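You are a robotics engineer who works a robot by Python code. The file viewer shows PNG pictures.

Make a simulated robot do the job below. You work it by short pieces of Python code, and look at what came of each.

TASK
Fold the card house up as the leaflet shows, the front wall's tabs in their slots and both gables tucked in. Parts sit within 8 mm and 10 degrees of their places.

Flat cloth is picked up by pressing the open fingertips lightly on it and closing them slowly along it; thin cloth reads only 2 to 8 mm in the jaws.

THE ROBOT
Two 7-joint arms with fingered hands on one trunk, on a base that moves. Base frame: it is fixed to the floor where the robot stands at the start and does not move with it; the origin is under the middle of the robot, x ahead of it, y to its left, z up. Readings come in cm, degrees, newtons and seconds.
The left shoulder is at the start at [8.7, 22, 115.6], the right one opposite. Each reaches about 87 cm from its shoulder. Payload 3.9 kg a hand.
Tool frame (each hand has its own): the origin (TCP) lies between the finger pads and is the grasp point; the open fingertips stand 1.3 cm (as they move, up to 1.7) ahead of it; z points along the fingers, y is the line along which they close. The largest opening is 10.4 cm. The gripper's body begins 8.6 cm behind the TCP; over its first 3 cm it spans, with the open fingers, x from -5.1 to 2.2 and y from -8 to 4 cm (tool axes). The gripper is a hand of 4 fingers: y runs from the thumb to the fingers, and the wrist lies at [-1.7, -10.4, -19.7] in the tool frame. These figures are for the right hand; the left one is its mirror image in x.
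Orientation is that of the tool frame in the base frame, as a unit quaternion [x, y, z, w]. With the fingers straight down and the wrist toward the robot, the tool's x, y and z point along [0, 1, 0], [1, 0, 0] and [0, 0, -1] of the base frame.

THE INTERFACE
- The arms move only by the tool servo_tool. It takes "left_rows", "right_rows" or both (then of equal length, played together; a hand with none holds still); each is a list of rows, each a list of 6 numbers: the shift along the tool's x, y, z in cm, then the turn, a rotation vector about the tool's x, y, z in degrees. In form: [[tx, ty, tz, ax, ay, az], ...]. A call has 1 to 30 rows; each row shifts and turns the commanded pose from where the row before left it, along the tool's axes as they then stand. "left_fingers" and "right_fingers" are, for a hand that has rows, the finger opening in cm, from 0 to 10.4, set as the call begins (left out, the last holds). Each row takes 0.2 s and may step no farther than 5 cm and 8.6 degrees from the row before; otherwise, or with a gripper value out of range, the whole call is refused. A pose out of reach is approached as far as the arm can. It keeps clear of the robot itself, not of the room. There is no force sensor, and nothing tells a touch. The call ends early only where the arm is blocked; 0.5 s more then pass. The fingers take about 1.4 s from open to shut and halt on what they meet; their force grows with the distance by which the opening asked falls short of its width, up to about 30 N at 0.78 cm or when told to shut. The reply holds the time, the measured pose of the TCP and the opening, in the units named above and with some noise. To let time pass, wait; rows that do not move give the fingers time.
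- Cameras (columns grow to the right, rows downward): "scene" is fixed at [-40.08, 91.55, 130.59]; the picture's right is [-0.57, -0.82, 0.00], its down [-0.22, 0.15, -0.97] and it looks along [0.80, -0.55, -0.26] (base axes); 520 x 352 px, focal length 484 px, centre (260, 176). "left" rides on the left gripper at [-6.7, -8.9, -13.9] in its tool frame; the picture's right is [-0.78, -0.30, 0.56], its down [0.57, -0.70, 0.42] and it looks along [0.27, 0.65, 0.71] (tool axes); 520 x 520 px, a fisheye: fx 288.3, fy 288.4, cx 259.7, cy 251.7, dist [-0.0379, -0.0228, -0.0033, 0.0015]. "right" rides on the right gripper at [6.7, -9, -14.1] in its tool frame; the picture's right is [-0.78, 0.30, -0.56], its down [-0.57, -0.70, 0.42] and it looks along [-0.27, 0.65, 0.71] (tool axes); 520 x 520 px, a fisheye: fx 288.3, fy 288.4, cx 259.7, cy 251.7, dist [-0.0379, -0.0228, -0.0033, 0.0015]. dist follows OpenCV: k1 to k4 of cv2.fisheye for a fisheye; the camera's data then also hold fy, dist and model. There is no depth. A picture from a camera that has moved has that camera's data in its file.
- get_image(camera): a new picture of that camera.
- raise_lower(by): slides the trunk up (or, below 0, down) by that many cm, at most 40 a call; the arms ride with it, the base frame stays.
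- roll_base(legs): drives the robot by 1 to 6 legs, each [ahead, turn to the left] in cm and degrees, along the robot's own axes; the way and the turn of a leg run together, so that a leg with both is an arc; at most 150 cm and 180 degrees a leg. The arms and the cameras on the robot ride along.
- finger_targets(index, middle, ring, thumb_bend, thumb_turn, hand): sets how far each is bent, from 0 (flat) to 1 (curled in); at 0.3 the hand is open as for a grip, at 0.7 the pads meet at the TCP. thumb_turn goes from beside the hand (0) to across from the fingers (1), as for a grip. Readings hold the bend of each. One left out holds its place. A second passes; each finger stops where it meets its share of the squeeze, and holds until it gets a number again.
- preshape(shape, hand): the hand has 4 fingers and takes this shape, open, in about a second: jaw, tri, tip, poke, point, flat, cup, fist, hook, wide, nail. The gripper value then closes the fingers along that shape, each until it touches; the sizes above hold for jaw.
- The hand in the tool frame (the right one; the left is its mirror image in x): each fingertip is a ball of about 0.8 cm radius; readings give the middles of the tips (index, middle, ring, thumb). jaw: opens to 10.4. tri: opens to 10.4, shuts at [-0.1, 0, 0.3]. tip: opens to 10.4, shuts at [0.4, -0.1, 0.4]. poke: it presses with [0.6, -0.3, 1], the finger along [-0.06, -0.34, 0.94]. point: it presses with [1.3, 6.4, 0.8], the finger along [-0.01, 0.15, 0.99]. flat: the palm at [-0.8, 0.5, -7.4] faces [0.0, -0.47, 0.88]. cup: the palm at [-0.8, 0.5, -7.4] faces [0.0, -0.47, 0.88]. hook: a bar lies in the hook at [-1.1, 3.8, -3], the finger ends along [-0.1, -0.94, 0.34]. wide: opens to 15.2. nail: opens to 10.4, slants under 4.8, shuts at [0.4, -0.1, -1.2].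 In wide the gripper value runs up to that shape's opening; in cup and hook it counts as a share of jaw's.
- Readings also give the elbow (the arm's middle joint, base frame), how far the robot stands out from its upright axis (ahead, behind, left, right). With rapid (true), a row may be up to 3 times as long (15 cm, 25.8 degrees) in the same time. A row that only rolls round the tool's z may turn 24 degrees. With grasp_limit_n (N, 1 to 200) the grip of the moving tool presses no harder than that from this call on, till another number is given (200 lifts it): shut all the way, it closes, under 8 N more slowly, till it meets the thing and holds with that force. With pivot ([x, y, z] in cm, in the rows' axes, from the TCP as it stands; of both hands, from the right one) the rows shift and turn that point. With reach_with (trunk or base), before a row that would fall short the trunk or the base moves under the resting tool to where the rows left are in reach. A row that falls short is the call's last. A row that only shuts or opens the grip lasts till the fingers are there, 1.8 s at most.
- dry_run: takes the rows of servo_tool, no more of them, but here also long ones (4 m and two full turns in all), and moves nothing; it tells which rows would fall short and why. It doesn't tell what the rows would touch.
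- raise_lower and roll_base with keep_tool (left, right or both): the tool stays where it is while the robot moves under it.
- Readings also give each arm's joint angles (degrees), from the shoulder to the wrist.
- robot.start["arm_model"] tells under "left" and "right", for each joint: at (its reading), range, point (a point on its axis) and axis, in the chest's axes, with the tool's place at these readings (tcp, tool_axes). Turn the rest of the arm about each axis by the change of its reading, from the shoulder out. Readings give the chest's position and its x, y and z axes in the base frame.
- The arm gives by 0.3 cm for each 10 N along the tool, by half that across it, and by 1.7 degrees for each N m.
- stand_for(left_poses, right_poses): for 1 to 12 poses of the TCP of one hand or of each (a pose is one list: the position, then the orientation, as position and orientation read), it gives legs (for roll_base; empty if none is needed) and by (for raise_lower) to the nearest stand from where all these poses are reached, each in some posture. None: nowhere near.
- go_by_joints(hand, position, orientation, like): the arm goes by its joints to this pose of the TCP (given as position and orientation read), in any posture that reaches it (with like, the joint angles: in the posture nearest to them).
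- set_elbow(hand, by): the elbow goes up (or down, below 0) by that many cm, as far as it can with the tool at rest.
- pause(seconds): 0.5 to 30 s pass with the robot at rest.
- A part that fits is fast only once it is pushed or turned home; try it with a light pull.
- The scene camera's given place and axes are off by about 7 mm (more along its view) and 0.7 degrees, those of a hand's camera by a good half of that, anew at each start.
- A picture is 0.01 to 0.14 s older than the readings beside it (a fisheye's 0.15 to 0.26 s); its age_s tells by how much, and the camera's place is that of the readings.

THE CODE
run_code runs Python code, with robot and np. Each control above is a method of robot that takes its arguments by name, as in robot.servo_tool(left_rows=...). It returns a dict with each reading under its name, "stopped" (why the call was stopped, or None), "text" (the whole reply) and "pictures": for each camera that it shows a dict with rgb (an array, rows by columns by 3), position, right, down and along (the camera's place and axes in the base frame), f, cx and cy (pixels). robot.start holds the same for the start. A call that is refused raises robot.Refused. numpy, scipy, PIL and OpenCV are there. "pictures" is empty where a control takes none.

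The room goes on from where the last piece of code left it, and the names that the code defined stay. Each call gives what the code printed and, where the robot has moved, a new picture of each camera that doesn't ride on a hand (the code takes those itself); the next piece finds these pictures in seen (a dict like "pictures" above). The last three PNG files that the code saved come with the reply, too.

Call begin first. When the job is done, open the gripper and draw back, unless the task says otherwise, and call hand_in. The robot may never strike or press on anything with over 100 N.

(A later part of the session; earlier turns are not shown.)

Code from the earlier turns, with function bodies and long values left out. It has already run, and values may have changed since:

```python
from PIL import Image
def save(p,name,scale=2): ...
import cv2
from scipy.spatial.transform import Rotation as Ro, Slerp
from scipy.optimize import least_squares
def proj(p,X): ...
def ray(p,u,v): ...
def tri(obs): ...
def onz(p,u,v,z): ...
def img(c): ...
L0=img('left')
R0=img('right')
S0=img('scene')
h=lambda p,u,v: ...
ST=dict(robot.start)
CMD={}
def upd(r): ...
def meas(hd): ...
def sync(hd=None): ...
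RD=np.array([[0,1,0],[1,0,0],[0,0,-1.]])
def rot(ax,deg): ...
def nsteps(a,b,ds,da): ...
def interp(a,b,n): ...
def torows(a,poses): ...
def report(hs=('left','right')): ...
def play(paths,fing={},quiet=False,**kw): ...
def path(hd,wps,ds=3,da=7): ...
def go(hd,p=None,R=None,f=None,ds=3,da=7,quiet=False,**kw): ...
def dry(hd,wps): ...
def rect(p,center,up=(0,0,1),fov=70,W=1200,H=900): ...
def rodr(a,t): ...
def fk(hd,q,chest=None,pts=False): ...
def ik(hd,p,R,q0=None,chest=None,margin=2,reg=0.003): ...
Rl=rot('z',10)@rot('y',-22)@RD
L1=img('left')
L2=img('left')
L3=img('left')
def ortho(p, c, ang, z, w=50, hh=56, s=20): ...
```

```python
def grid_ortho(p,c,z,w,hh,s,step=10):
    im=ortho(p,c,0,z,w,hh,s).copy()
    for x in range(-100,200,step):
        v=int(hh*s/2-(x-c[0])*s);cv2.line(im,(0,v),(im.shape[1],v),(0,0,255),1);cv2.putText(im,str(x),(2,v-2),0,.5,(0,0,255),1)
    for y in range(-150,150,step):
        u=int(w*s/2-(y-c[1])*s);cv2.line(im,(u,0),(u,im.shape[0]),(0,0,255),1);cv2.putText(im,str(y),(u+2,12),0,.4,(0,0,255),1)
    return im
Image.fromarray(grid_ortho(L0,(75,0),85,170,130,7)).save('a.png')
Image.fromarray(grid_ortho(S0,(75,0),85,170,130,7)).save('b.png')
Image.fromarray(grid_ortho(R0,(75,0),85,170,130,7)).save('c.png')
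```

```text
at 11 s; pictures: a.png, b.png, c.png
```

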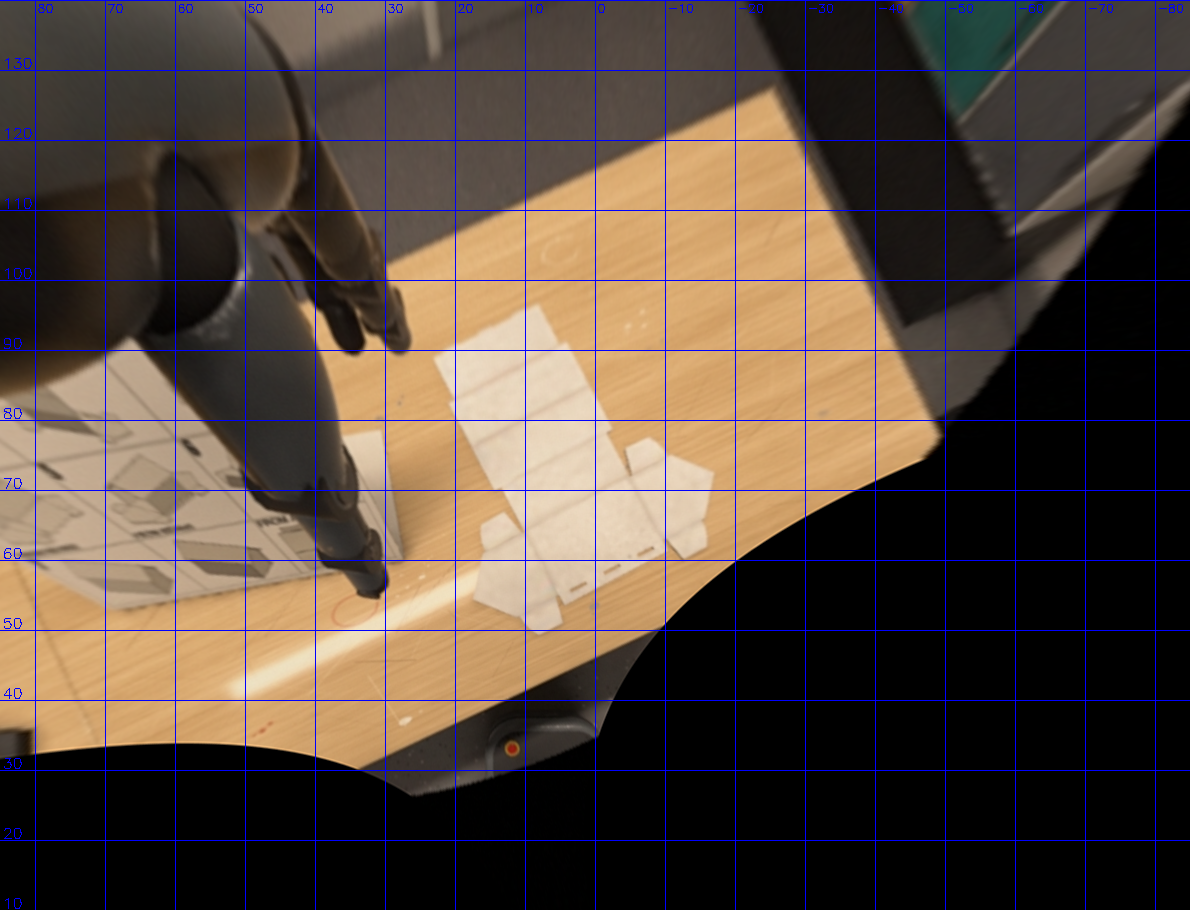

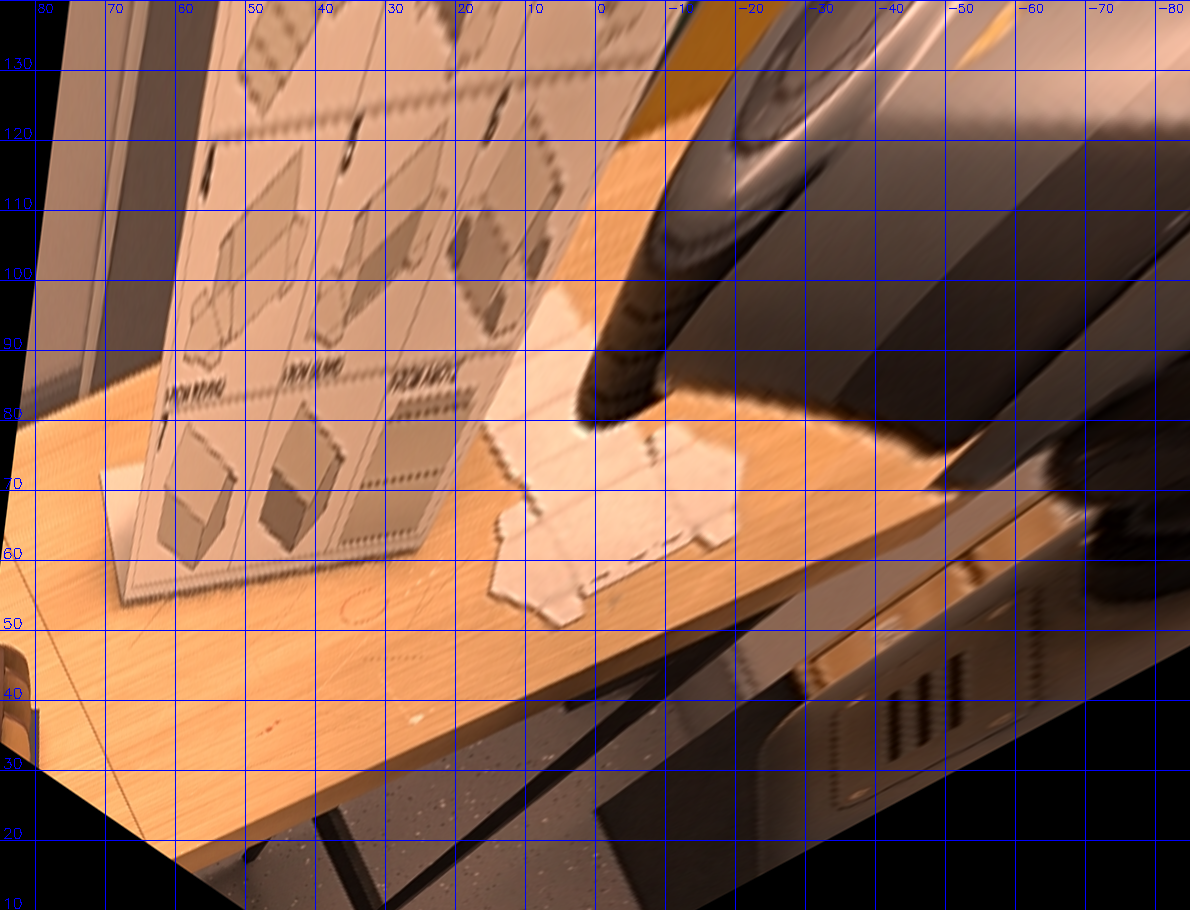

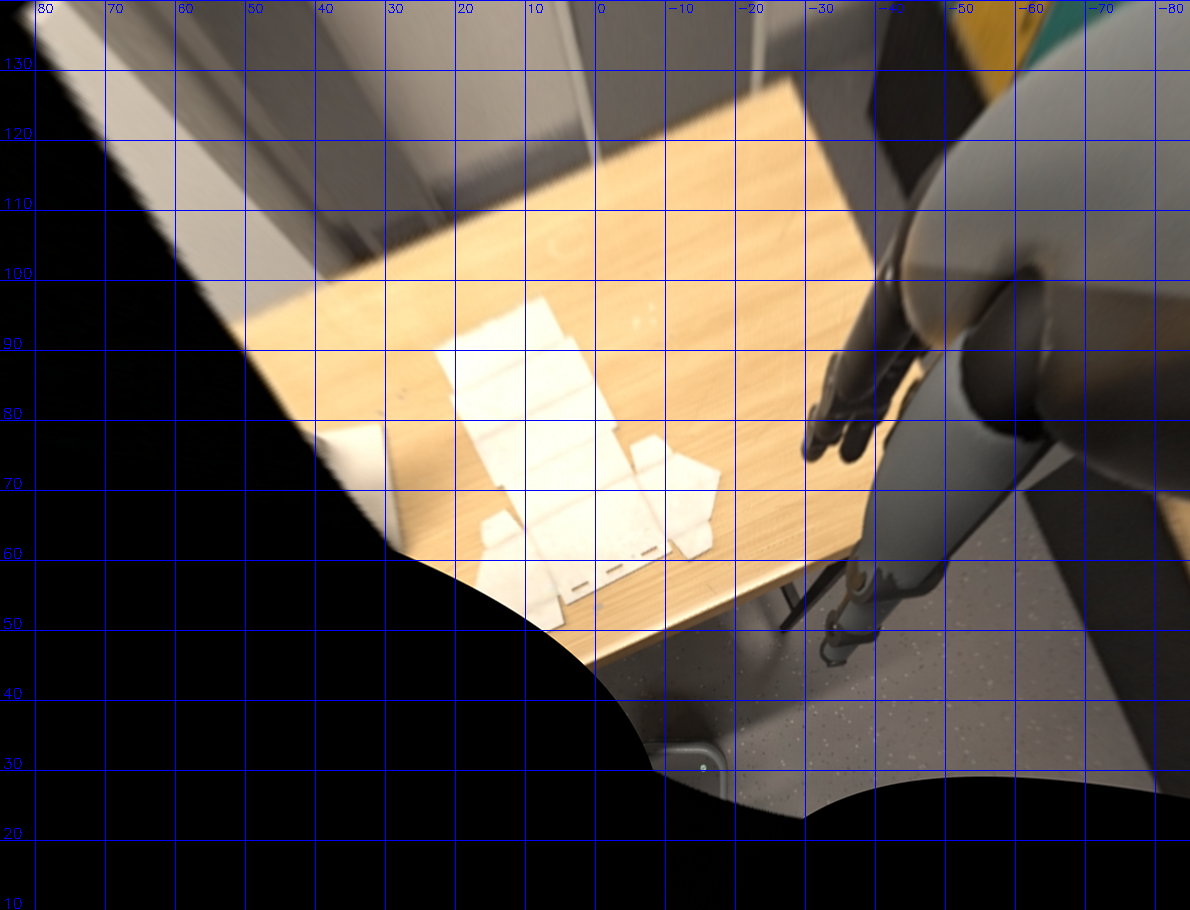

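```python
print('cabinet',onz(S0,427,247,0),onz(S0,519,260,0),onz(R0,368,340,0),onz(R0,374,515,0))
print('legs',onz(R0,183,352,0),onz(S0,272,331,0), onz(S0,380,178,85),onz(S0,417,174,85))
for hd,pos in(('left',[45,22,112]),('right',[45,-22,112])):
    print(ik(hd,np.array(pos),rot('y',-10)@RD))
```

```text
cabinet [ 143.66 -170.2     0.  ] [  98.06 -200.83    0.  ] [ 142.37 -167.85    0.  ] [   0.45 -232.18    0.  ]
legs [ 74.61 -48.05   0.  ] [122.66 -27.15   0.  ] [ 71.97 -37.02  85.  ] [ 68.1  -52.35  85.  ]
(array([  35.4 ,   55.36,   -0.85,  142.  ,   57.4 , -113.  ,   52.22]), 3.200476240195126)
(array([  35.24,   55.28,   -0.65,  142.  ,   57.35, -113.  ,   52.04]), 3.196387912990866)
at 11 s; pictures: none, as the robot has not moved
```

```python
go('left',[54,20,108],rot('y',-10)@RD)
go('right',[54,-20,108],rot('y',-10)@RD)
r=upd(robot.roll_base(legs=[[0,-62],[29.5,0],[0,89.5]]));print(r['text']);sync()
```

```text
left p [ 54.    20.3  107.95] err [ 0.    0.3  -0.05] 0.4deg w 10.36 q [38, 68, -20, 136, 49, -90, 60] t 13.5
right p [ 53.9  -19.99 108.03] err [-0.1   0.01  0.03] 0.3deg w 10.38 q [35, 51, -15, 135, 39, -102, 50] t 14.7
t: 23.4
left_position: [52.73, 16.36, 107.96]
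left_orientation: [0.523, 0.848, 0.074, 0.046]
left_grip_width: 10.36
left_shape: jaw
left_bend: [0.3, 0.3, 0.3, 0.3, 0.98]
left_fingertips: [[-1.26, 5.93, 0.26], [1.06, 5.98, 0.41], [3.57, 5.95, 0.02], [-0.06, -6.01, 0.08]]
left_joint angles: [37.6, 67.7, -20.1, 136.3, 49.1, -90.2, 59.1]
left_elbow: [12.29, 25.8, 108.65]
right_position: [70.89, -19.62, 108.05]
right_orientation: [0.523, 0.848, 0.072, 0.046]
right_grip_width: 10.38
right_shape: jaw
right_bend: [0.3, 0.3, 0.3, 0.3, 0.98]
right_fingertips: [[1.22, 5.9, 0.32], [-1.17, 6.07, 0.47], [-3.54, 5.99, 0.07], [-0.02, -6.06, 0.08]]
right_joint angles: [35.0, 51.2, -14.8, 135.0, 39.0, -101.6, 50.2]
right_elbow: [54.64, -53.3, 101.91]
trunk travel left (down, up): [-60.0, 34.0]
robot x, y, heading: [13.57, -26.01, 26.6]
stands out: [61.4, 23.5, 54.3, 50.1]
chest position: [13.59, -26.21, 114.71]
chest axes: [[0.8925, 0.451, -0.0002], [-0.451, 0.8925, 0.0], [0.0001, 0.0001, 1.0]]
at 23 s; pictures: scene
```

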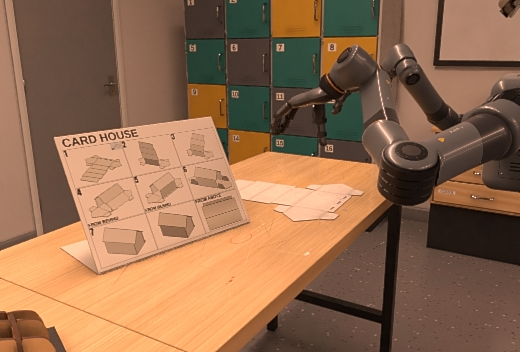

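```python
WO=np.array([68.2,2.2,85.]);WR=rot('z',27.5)
def Wp(p): return WO+WR@np.array(p,float)
def toW(p): return (np.array(p,float)-WO)@WR
def gw(hd,p=None,R=None,f=None,**kw): return go(hd,None if p is None else Wp(p),None if R is None else WR@R,f,**kw)
def report(hs=('left','right')):
    for a in hs:
        p,R=meas(a);e=np.degrees(Ro.from_matrix(CMD[a][1].T@R).magnitude())
        print(a,'W',toW(p),'err',(p-CMD[a][0])@WR,'%.1fdeg'%e,'w',ST[a+'_grip_width'],'q',np.round(ST[a+'_joint angles']).astype(int).tolist(),'t',ST['t'])
report()
VIEWS=[]
def shot(c):
    robot.pause(seconds=0.5)
    r=upd(robot.get_image(camera=c));p=r['pictures'][c];p['cam']=c
    if c!='scene': p['tool']=meas(c)
    return p
for pos,R in(([-4,14,20],rot('y',8)@RD),([8,13,14],rot('y',5)@RD),([-8,12,10],rot('z',-10)@rot('y',-5)@RD)):
    print(ik('left',Wp(pos),WR@R))
```

```text
left W [-7.18 19.7  22.96] err [0. 0. 0.] 0.0deg w 10.36 q [38, 68, -20, 136, 49, -90, 59] t 23.4
right W [ -7.69 -20.6   23.05] err [0. 0. 0.] 0.0deg w 10.38 q [35, 51, -15, 135, 39, -102, 50] t 23.4
(array([  55.46,   52.01,  -33.34,  116.52,   57.01, -102.62,   58.25]), 0.0014992253619944467)
(array([ 60.77,  40.53, -42.21,  88.81,  46.22, -86.52,  47.71]), 0.0027717237245463476)
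(array([ 34.22,  57.41, -39.74, 133.26,  33.57, -81.81,  58.42]), 0.0010055839270940452)
at 23 s; pictures: none, as the robot has not moved
```

```python
VL=[];VR=[]
for pos,R in(([-4,12,20],rot('y',8)@RD),([8,11,14],rot('y',5)@RD),([-8,10,8],rot('z',-10)@rot('y',-5)@RD)):
    gw('left',pos,R);VL.append(shot('left'))
gw('left',[-7,22,20],rot('y',-10)@RD)
for pos,R in(([-4,-12,20],rot('y',8)@RD),([8,-11,14],rot('y',5)@RD),([-8,-10,8],rot('z',10)@rot('y',-5)@RD)):
    gw('right',pos,R);VR.append(shot('right'))
Image.fromarray(np.vstack([np.hstack([v['rgb'] for v in VL]),np.hstack([v['rgb'] for v in VR])])).save('a.png')
save(VL[2],'b.png');save(VR[2],'c.png')
```

```text
left W [-4.   11.69 19.84] err [-0.   -0.31 -0.16] 0.6deg w 10.36 q [59, 51, -37, 116, 57, -103, 61] t 24.5
left W [ 7.92 10.71 13.94] err [-0.08 -0.29 -0.06] 0.5deg w 10.36 q [64, 40, -46, 89, 48, -86, 51] t 26.4
left W [-8.04  9.73  8.11] err [-0.04 -0.27  0.11] 0.2deg w 10.36 q [38, 57, -47, 132, 30, -80, 63] t 28.6
left W [-6.97 21.81 20.02] err [ 0.03 -0.19  0.02] 0.2deg w 10.36 q [31, 75, -21, 137, 49, -81, 61] t 30.8
right W [ -4.06 -11.89  19.85] err [-0.06  0.11 -0.15] 0.5deg w 10.38 q [58, 47, -36, 115, 54, -104, 60] t 32.0
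right W [  7.92 -11.02  14.07] err [-0.08 -0.02  0.07] 0.5deg w 10.38 q [64, 37, -45, 87, 46, -87, 49] t 33.9
right W [ -8.02 -10.13   7.89] err [-0.02 -0.13 -0.11] 0.2deg w 10.38 q [37, 53, -46, 131, 29, -81, 61] t 36.1
at 37 s; pictures: scene, a.png, b.png, c.png
```

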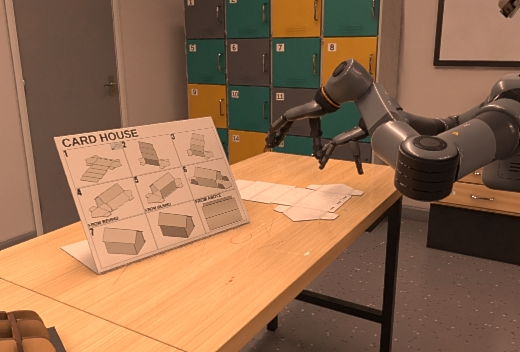

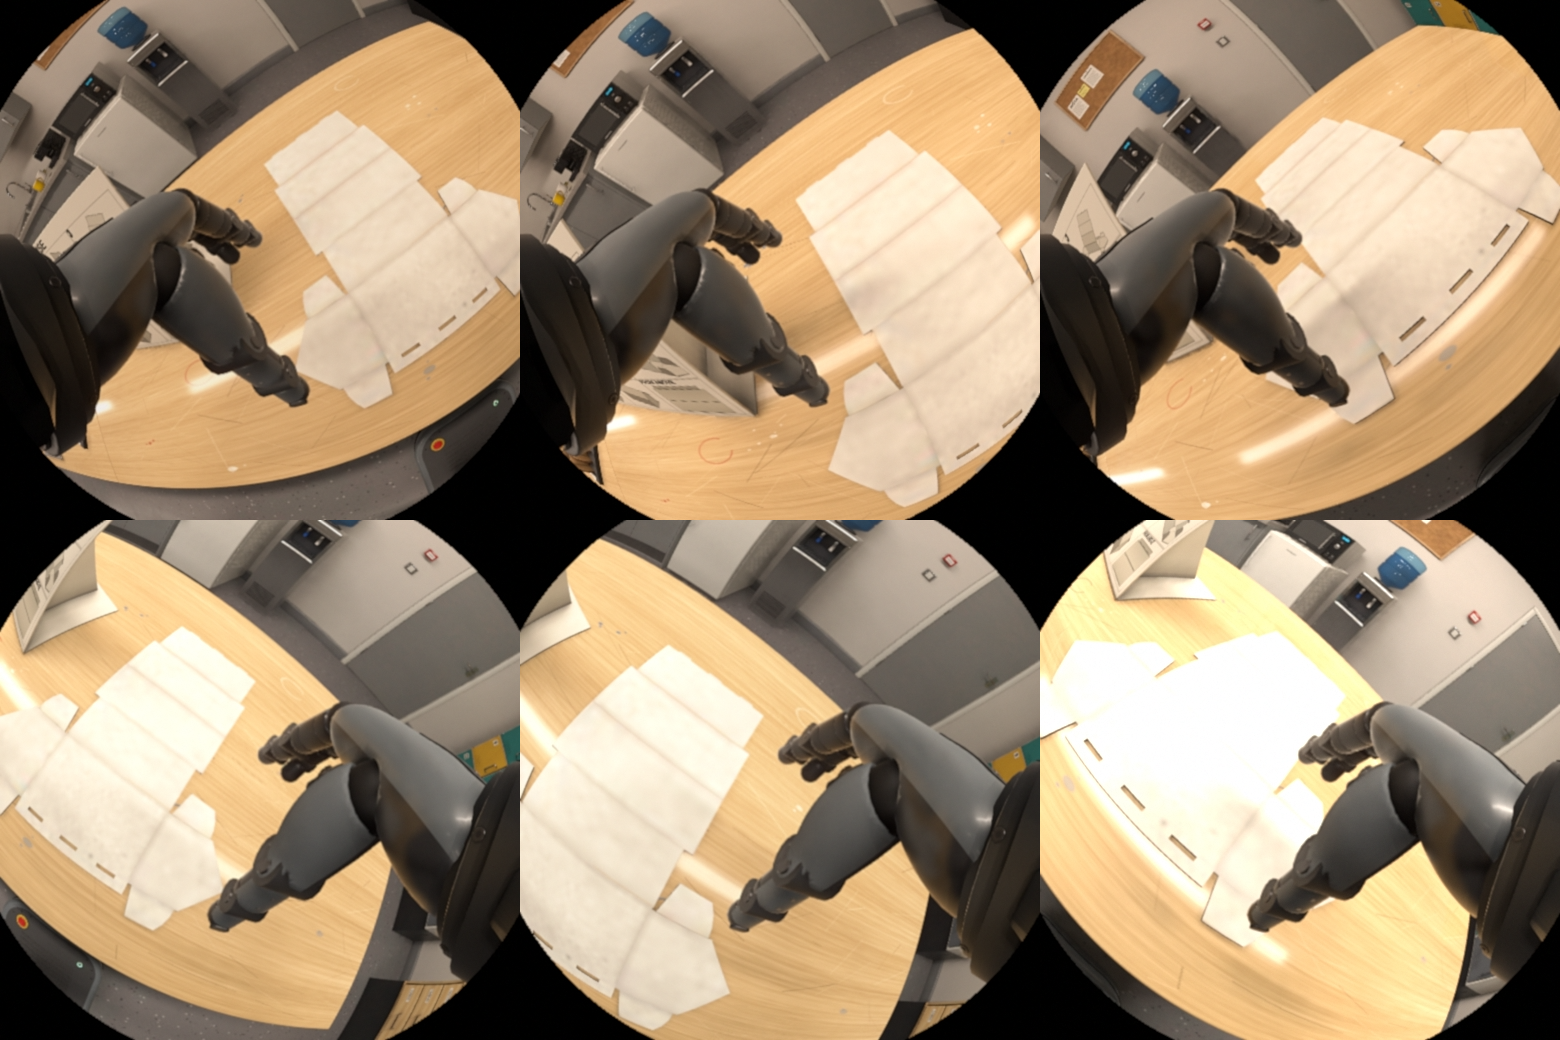

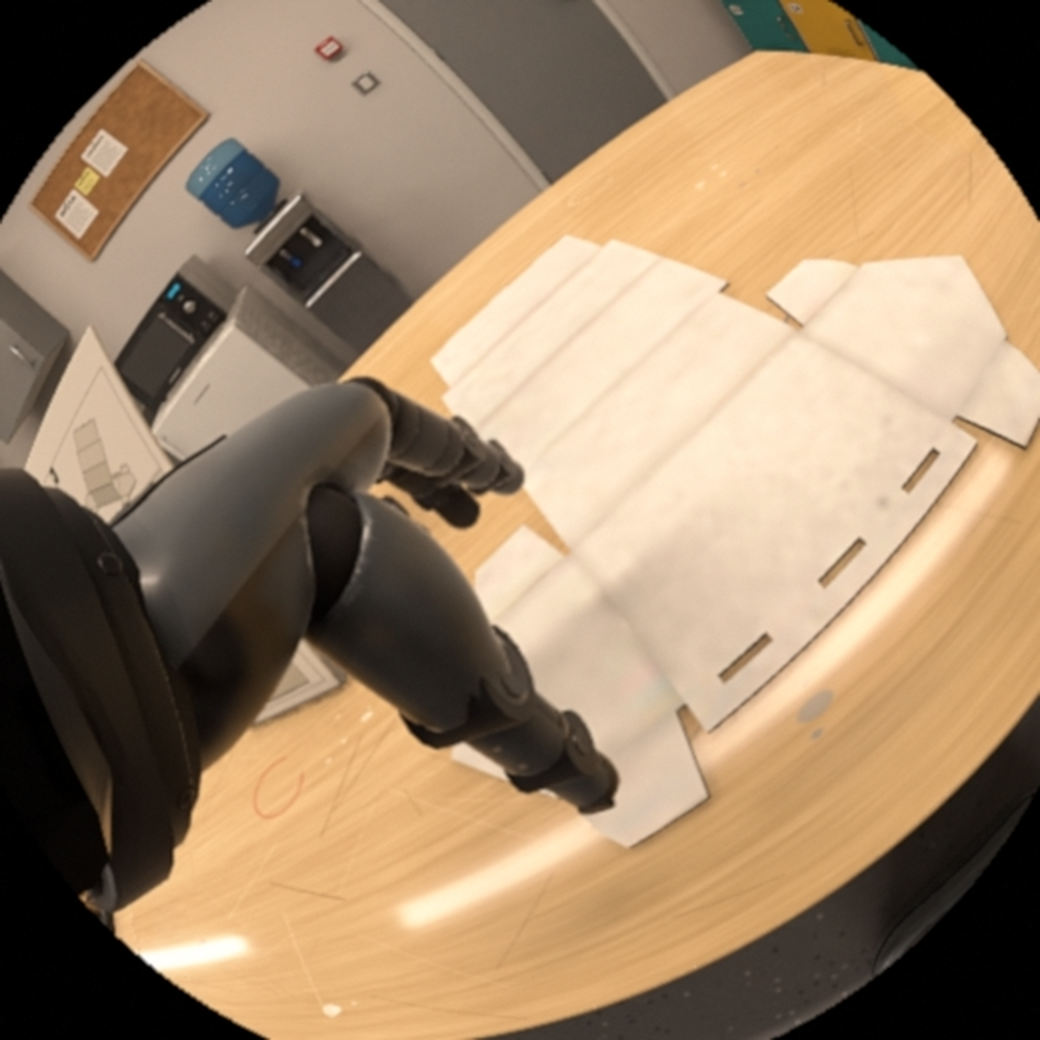

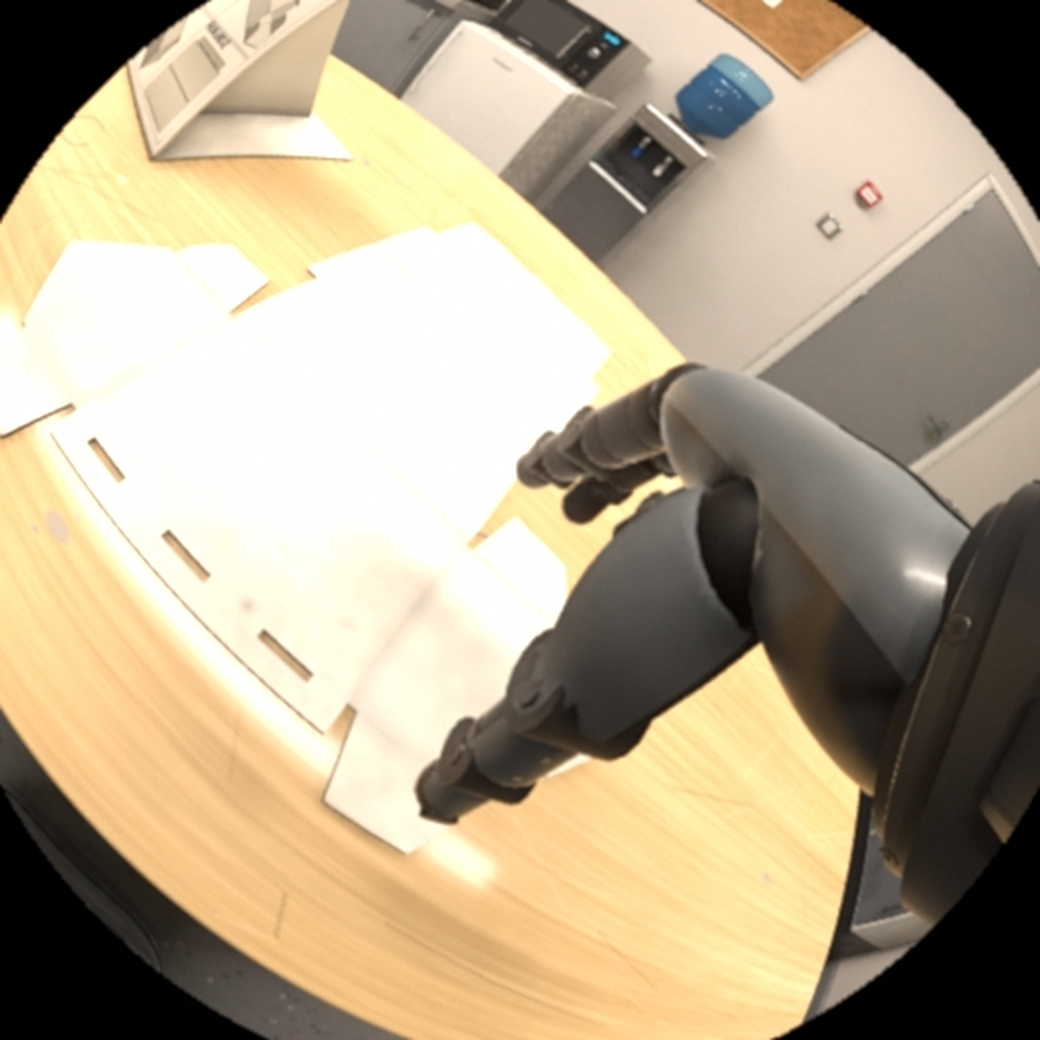

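```python
from scipy.ndimage import map_coordinates, gaussian_filter
names=['F','hw','a1','a3','rw','a4','g0','g1','ge','ga','fb0','fb1','ft0','ft1','fd']
D0=dict(F=12,hw=8.5,a1=7.05,a3=21.05,rw=9.5,a4=27.8,g0=0.,g1=10.3,ge=15.3,ga=19.6,fb0=9.1,fb1=14.8,ft0=9.9,ft1=13.6,fd=3.8)
def edges(D):
    E=[]
    d=type('o',(),D)
    for s in(1,-1):
        m=-(d.g0+d.g1)/2
        L=[((0.5,d.hw),(d.a1,d.hw)),((d.a1,d.rw),(d.a3,d.rw)),((d.a3,d.hw),(d.a4,d.hw)),((d.a4,d.hw),(d.a4,d.hw-1.8)),((d.a4,3.9),(d.a4,1.5)),
           ((d.a1,d.hw),(d.a1,d.rw)),((d.a3,d.rw),(d.a3,d.hw)),
           ((-d.F,0),(-d.F,d.hw)),((-d.F,d.hw),(-d.g1,d.hw)),
           ((-d.g1,d.ge),(m,d.ga)),((m,d.ga),(-d.g0,d.ge)),
           ((-d.g1,d.fb0),(-d.g1-d.fd,d.ft0)),((-d.g1-d.fd,d.ft0),(-d.g1-d.fd,d.ft1)),
           ((-d.g0+d.fd,d.ft0),(-d.g0,d.fb0)),((-d.g0+d.fd,d.ft1),(-d.g0+d.fd,d.ft0))]
        for p,q in L:
            p=np.array(p)*[1,s];q=np.array(q)*[1,s]
            E.append((p,q) if s==1 else (q,p))
    return E  # outward normal = left of direction
def corr(p,c):
    if c is None: return p
    Rc=np.c_[p['right'],p['down'],p['along']];R2=Rc@Ro.from_rotvec(np.radians(c[3:6])).as_matrix()
    q=dict(p);q['position']=p['position']+Rc@c[:3];q['right'],q['down'],q['along']=R2.T;return q
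def cardpt(pose,ab,z=0):
    ab=np.atleast_2d(ab);X=np.c_[ab,np.zeros(len(ab))+z]@rot('z',pose[2]).T+[pose[0],pose[1],pose[3]]
    return WO+X@WR.T
def handmask(p):
    g=np.asarray(p['rgb']).astype(float).max(2)
    m=(gaussian_filter(g,1.5)<130).astype('uint8');m=cv2.morphologyEx(m,cv2.MORPH_OPEN,np.ones((5,5),'uint8'))
    return cv2.dilate(m,np.ones((15,15),'uint8'))>0
def measure(p,pc,pose,D,rng=6):
    I=np.asarray(p['rgb']).astype(float);I=gaussian_filter(I[...,2],0.6);M=handmask(p);out=[]
    for i,(a,b) in enumerate(edges(D)):
        L=np.linalg.norm(b-a);n=max(1,int(L/0.7));t=(b-a)/L;nn=np.array([-t[1],t[0]])
        for s in (np.linspace(0.35/L,1-0.35/L,n) if n>1 else [.5]):
            x=a+(b-a)*s;uv=proj(pc,cardpt(pose,[x,x+t*.1,x+nn*.1]))
            tt=uv[1]-uv[0];tt/=np.linalg.norm(tt);ni=np.array([-tt[1],tt[0]]);ni*=np.sign(ni@(uv[2]-uv[0]))
            u=uv[0]
            if min(u)<10 or max(u)>509 or M[int(u[1]),int(u[0])]: continue
            k=np.arange(-rng,rng+.01,.25);pr=np.mean([map_coordinates(I,[u[1]+k*ni[1]+o*tt[1],u[0]+k*ni[0]+o*tt[0]],order=1) for o in(-1,0,1)],0)
            g=-np.gradient(gaussian_filter(pr,2),.25);j=g.argmax()
            if g[j]<10 or j in(0,len(k)-1): continue
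            out.append((i,s,*(u+k[j]*ni),*ni))
    return np.array(out)
def resid(pc,pose,D,m):
    E=np.array(edges(D));i=m[:,0].astype(int);x=E[i,0]+(E[i,1]-E[i,0])*m[:,1:2]
    return ((proj(pc,cardpt(pose,x))-m[:,2:4])*m[:,4:6]).sum(1)
VV=VL+VR
x=np.r_[0,0,0,0,[D0[n] for n in names],np.zeros(12),np.zeros(6*len(VV))];x0=x.copy()
def unpack(x):
    D=dict(zip(names,x[4:19]));cs=[corr(v,x[19:25]+x[31+6*i:37+6*i] if v['cam']=='left' else x[25:31]+x[31+6*i:37+6*i]) for i,v in enumerate(VV)]
    return x[:4],D,cs
for it,rng in enumerate((9,6,3,2.5)):
    pose,D,cs=unpack(x);ms=[measure(v,c,pose,D,rng) for v,c in zip(VV,cs)]
    def f(x):
        pose,D,cs=unpack(x)
        return np.r_[np.concatenate([resid(c,pose,D,m) for c,m in zip(cs,ms)]),x[19:31]/.3*3,x[31:]/np.tile([.04]*3+[.1]*3,len(VV))*2,(x[4:19]-x0[4:19])*.5,x[10]*30]
    s=least_squares(f,x,loss='soft_l1',f_scale=.7);x=s.x
    print(it,[len(m) for m in ms],np.median(np.abs(s.fun)))
pose,D,cs=unpack(x);print(pose,{k:round(v,2) for k,v in D.items()},x[19:31],x[31:].reshape(-1,6))
ims=[]
for v,c in zip(VV,cs):
    im=np.asarray(v['rgb']).copy()
    for a,b in edges(D):
        uv=proj(c,cardpt(pose,np.linspace(a,b,8)));cv2.polylines(im,[(uv*16).astype('int32')],False,(255,0,0),1,cv2.LINE_AA,4)
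    ims.append(im)
Image.fromarray(np.vstack([np.hstack(ims[:3]),np.hstack(ims[3:])])).save('a.png')
```

```text
0 [165, 130, 147, 164, 128, 150] 0.12163608761866135
1 [159, 130, 141, 155, 120, 144] 0.06620005159895151
2 [165, 135, 147, 161, 122, 149] 0.04183061028944755
3 [165, 135, 147, 161, 122, 149] 0.031365530214667925
[-0.03 -0.16 -0.03  0.05] {'F': np.float64(12.21), 'hw': np.float64(8.61), 'a1': np.float64(7.1), 'a3': np.float64(21.46), 'rw': np.float64(9.67), 'a4': np.float64(28.27), 'g0': np.float64(0.0), 'g1': np.float64(10.65), 'ge': np.float64(15.27), 'ga': np.float64(19.78), 'fb0': np.float64(9.03), 'fb1': np.float64(14.8), 'ft0': np.float64(9.88), 'ft1': np.float64(13.59), 'fd': np.float64(3.73)} [-0.05  0.14 -0.78  0.65  0.06  0.01  0.01  0.03  0.35  0.07  0.02 -0.35] [[-0.   -0.   -0.01  0.01  0.02 -0.02]
 [ 0.02  0.    0.01  0.    0.07  0.01]
 [-0.04  0.   -0.    0.01 -0.16  0.01]
 [-0.    0.    0.   -0.01 -0.01 -0.02]
 [-0.   -0.    0.    0.03 -0.01  0.01]
 [ 0.01  0.   -0.   -0.    0.03 -0.01]]
at 37 s; pictures: a.png
```

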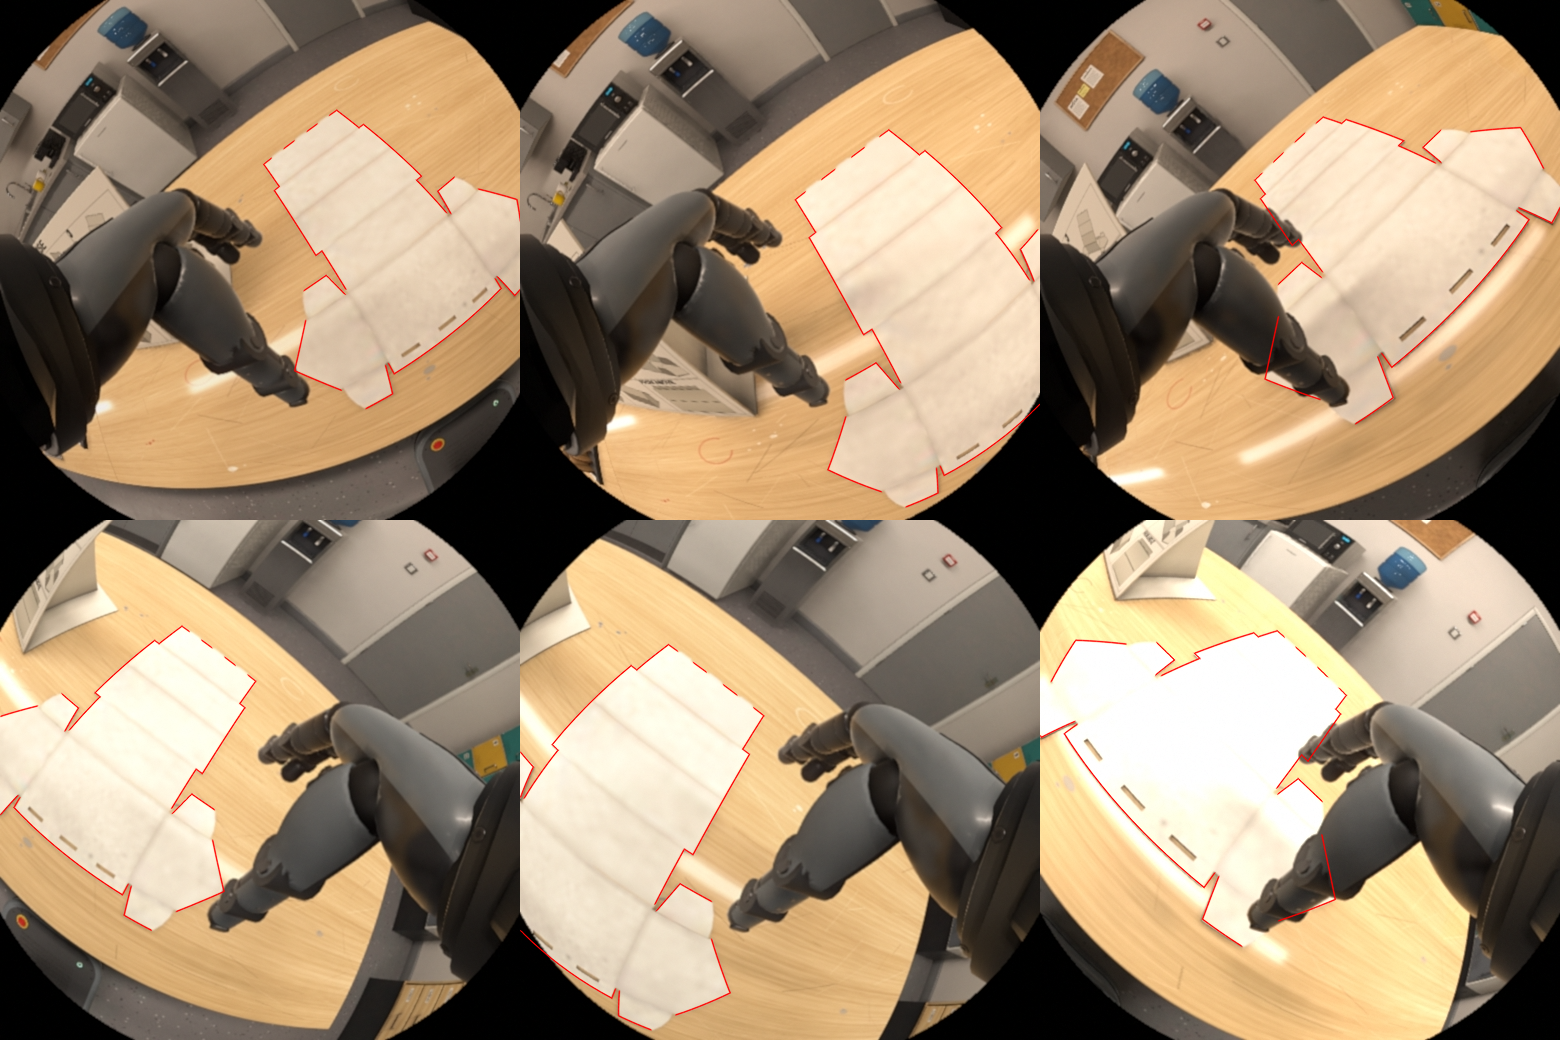

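```python
CAL={'left':x[19:25].copy(),'right':x[25:31].copy(),'scene':None}
POSE=pose.copy();DD=dict(D)
def cshot(c):
    p=shot(c);return corr(p,CAL[c])
def cortho(p,pose,a0,a1,b0,b1,s=30,z=0,grid=0):
    W,H=int((b1-b0)*s),int((a1-a0)*s);u,v=np.meshgrid(np.arange(W),np.arange(H))
    ab=np.c_[(a1-v/s).ravel(),(b1-u/s).ravel()]
    uv=proj(p,cardpt(pose,ab,z)).reshape(H,W,2).astype('float32')
    im=cv2.remap(np.asarray(p['rgb']),uv[...,0],uv[...,1],cv2.INTER_CUBIC)
    for a in range(int(np.ceil(a0)),int(a1)+1):
        vv=int((a1-a)*s);cv2.line(im,(0,vv),(W if grid and a%grid==0 else 8,vv),(0,0,255),1)
        if a%2==0: cv2.putText(im,str(a),(10,vv+4),0,.4,(0,0,255),1)
    for b in range(int(np.ceil(b0)),int(b1)+1):
        uu=int((b1-b)*s);cv2.line(im,(uu,0),(uu,H if grid and b%grid==0 else 8),(0,0,255),1)
        if b%2==0: cv2.putText(im,str(b),(uu-6,20),0,.4,(0,0,255),1)
    return im
Image.fromarray(cortho(cs[2],pose,-16,2,-12,12,50)).save('a.png')
Image.fromarray(cortho(cs[1],pose,-16,31,-12,22,28)).save('b.png')
for c,ar,bs in((cs[1],(-2,30),(-5,5)),(cs[2],(-13,3),(-0.8,0.8))):
    aa=np.arange(*ar,.02);I=np.asarray(c['rgb']).astype(float)[...,2]
    pr=np.mean([map_coordinates(I,proj(c,cardpt(pose,np.c_[aa,aa*0+b]))[:,::-1].T,order=1) for b in np.linspace(*bs,30)],0)
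    from scipy.signal import find_peaks
    pk,_=find_peaks(-gaussian_filter(pr,3),prominence=3);print(aa[pk])
    g=np.gradient(gaussian_filter(pr,2));pk,_=find_peaks(np.abs(g),height=2);print(aa[pk],g[pk])
```

```text
[ 0.18  4.02  7.16 14.28 18.82 21.48 29.28]
[28.36] [-2.59]
[-12.34 -10.74  -9.5    0.08]
[-12.68 -12.42 -12.22 -11.08 -10.78 -10.58] [-2.54 -5.04  9.41 -7.36 -2.93 11.69]
at 37 s; pictures: a.png, b.png
```

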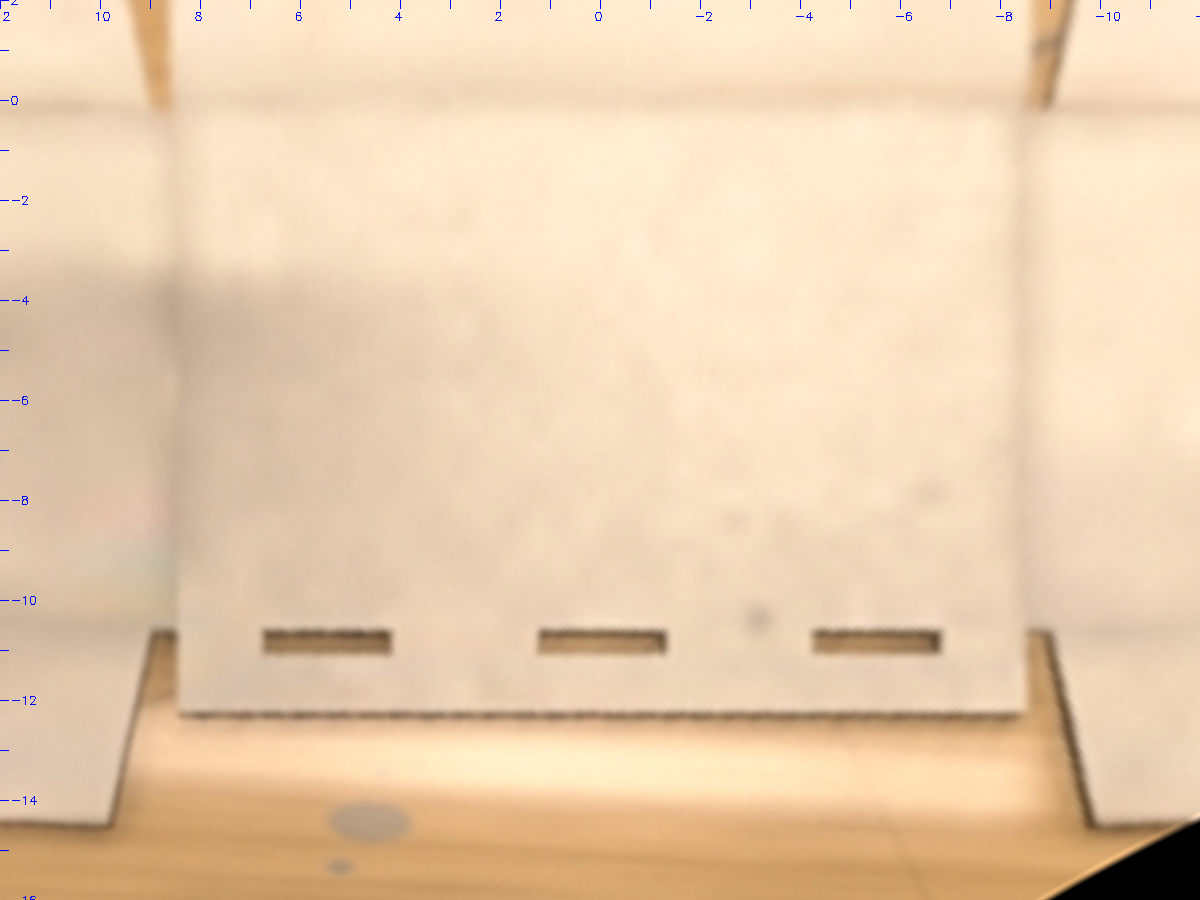

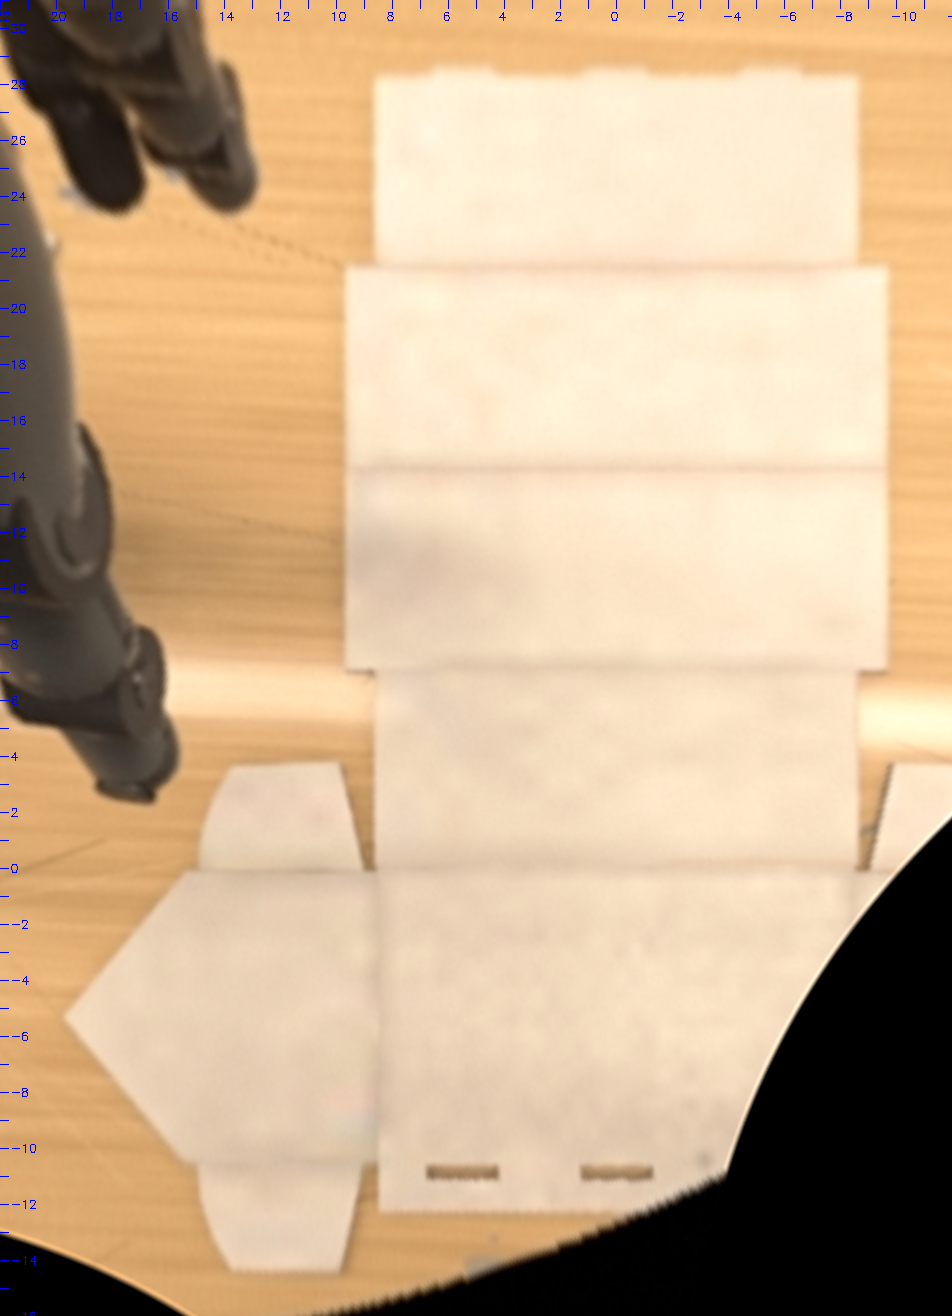

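```python
gw('right',[0,-8,14],RD)
def fing(hd,w,n=4,**kw): return play({hd:[CMD[hd]]*n},{hd:w},quiet=True,**kw)
def tipsW(hd):
    p,R=meas(hd);return toW(p+np.array(ST[hd+'_fingertips'])@R.T)
upd(robot.preshape(shape='nail',hand='right'))
gw('left',[-3,14,10],rot('z',-55)@rot('y',-25)@RD)
ims=[]
for w in(8,6,4.5,3,1.5,0):
    fing('right',w)
    print(w,ST['right_grip_width'],ST['right_fingertips'],ST['right_bend'])
    p=cshot('left');ims.append(rect(p,Wp([0,-8,17]),fov=45,W=520,H=520)['rgb'])
Image.fromarray(np.vstack([np.hstack(ims[:3]),np.hstack(ims[3:])])).save('a.png')
save(cshot('right'),'b.png')
```

```text
right W [-0.11 -8.09 14.01] err [-0.11 -0.09  0.01] 0.1deg w 10.38 q [55, 41, -45, 110, 39, -93, 62] t 37.9
left W [-2.95 13.76  9.91] err [ 0.05 -0.24 -0.09] 0.4deg w 10.36 q [26, 67, -26, 119, 87, -38, -16] t 41.0
8 8.13 [[1.14, 4.71, 0.41], [-1.09, -0.28, -4.61], [-3.04, -0.68, -5.42], [-0.03, -4.85, 0.25]] [0.4, 0.93, 0.95, 0.39, 0.99]
6 6.2 [[1.01, 3.13, -0.35], [-1.11, -0.42, -4.75], [-3.1, -0.64, -5.44], [0.0, -3.4, -0.23]] [0.56, 0.94, 0.96, 0.42, 1.0]
4.5 4.42 [[1.0, 2.91, -1.21], [-1.14, -0.46, -4.53], [-3.03, -0.67, -5.33], [-0.09, -3.05, -1.32]] [0.62, 0.93, 0.95, 0.41, 1.0]
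3 3.03 [[0.87, 2.23, -1.23], [-1.14, -0.46, -4.53], [-3.03, -0.67, -5.33], [0.17, -2.4, -1.28]] [0.71, 0.93, 0.95, 0.5, 1.0]
1.5 1.4 [[0.83, 1.35, -1.21], [-1.07, -0.31, -4.68], [-3.03, -0.67, -5.33], [0.11, -1.65, -1.34]] [0.73, 0.93, 0.95, 0.5, 1.0]
0 0.0 [[0.69, 0.08, -1.29], [-1.1, -0.34, -5.24], [-2.99, -0.64, -6.03], [-0.21, -0.39, -1.43]] [0.77, 0.98, 0.99, 0.57, 1.0]
at 57 s; pictures: scene, a.png, b.png
```

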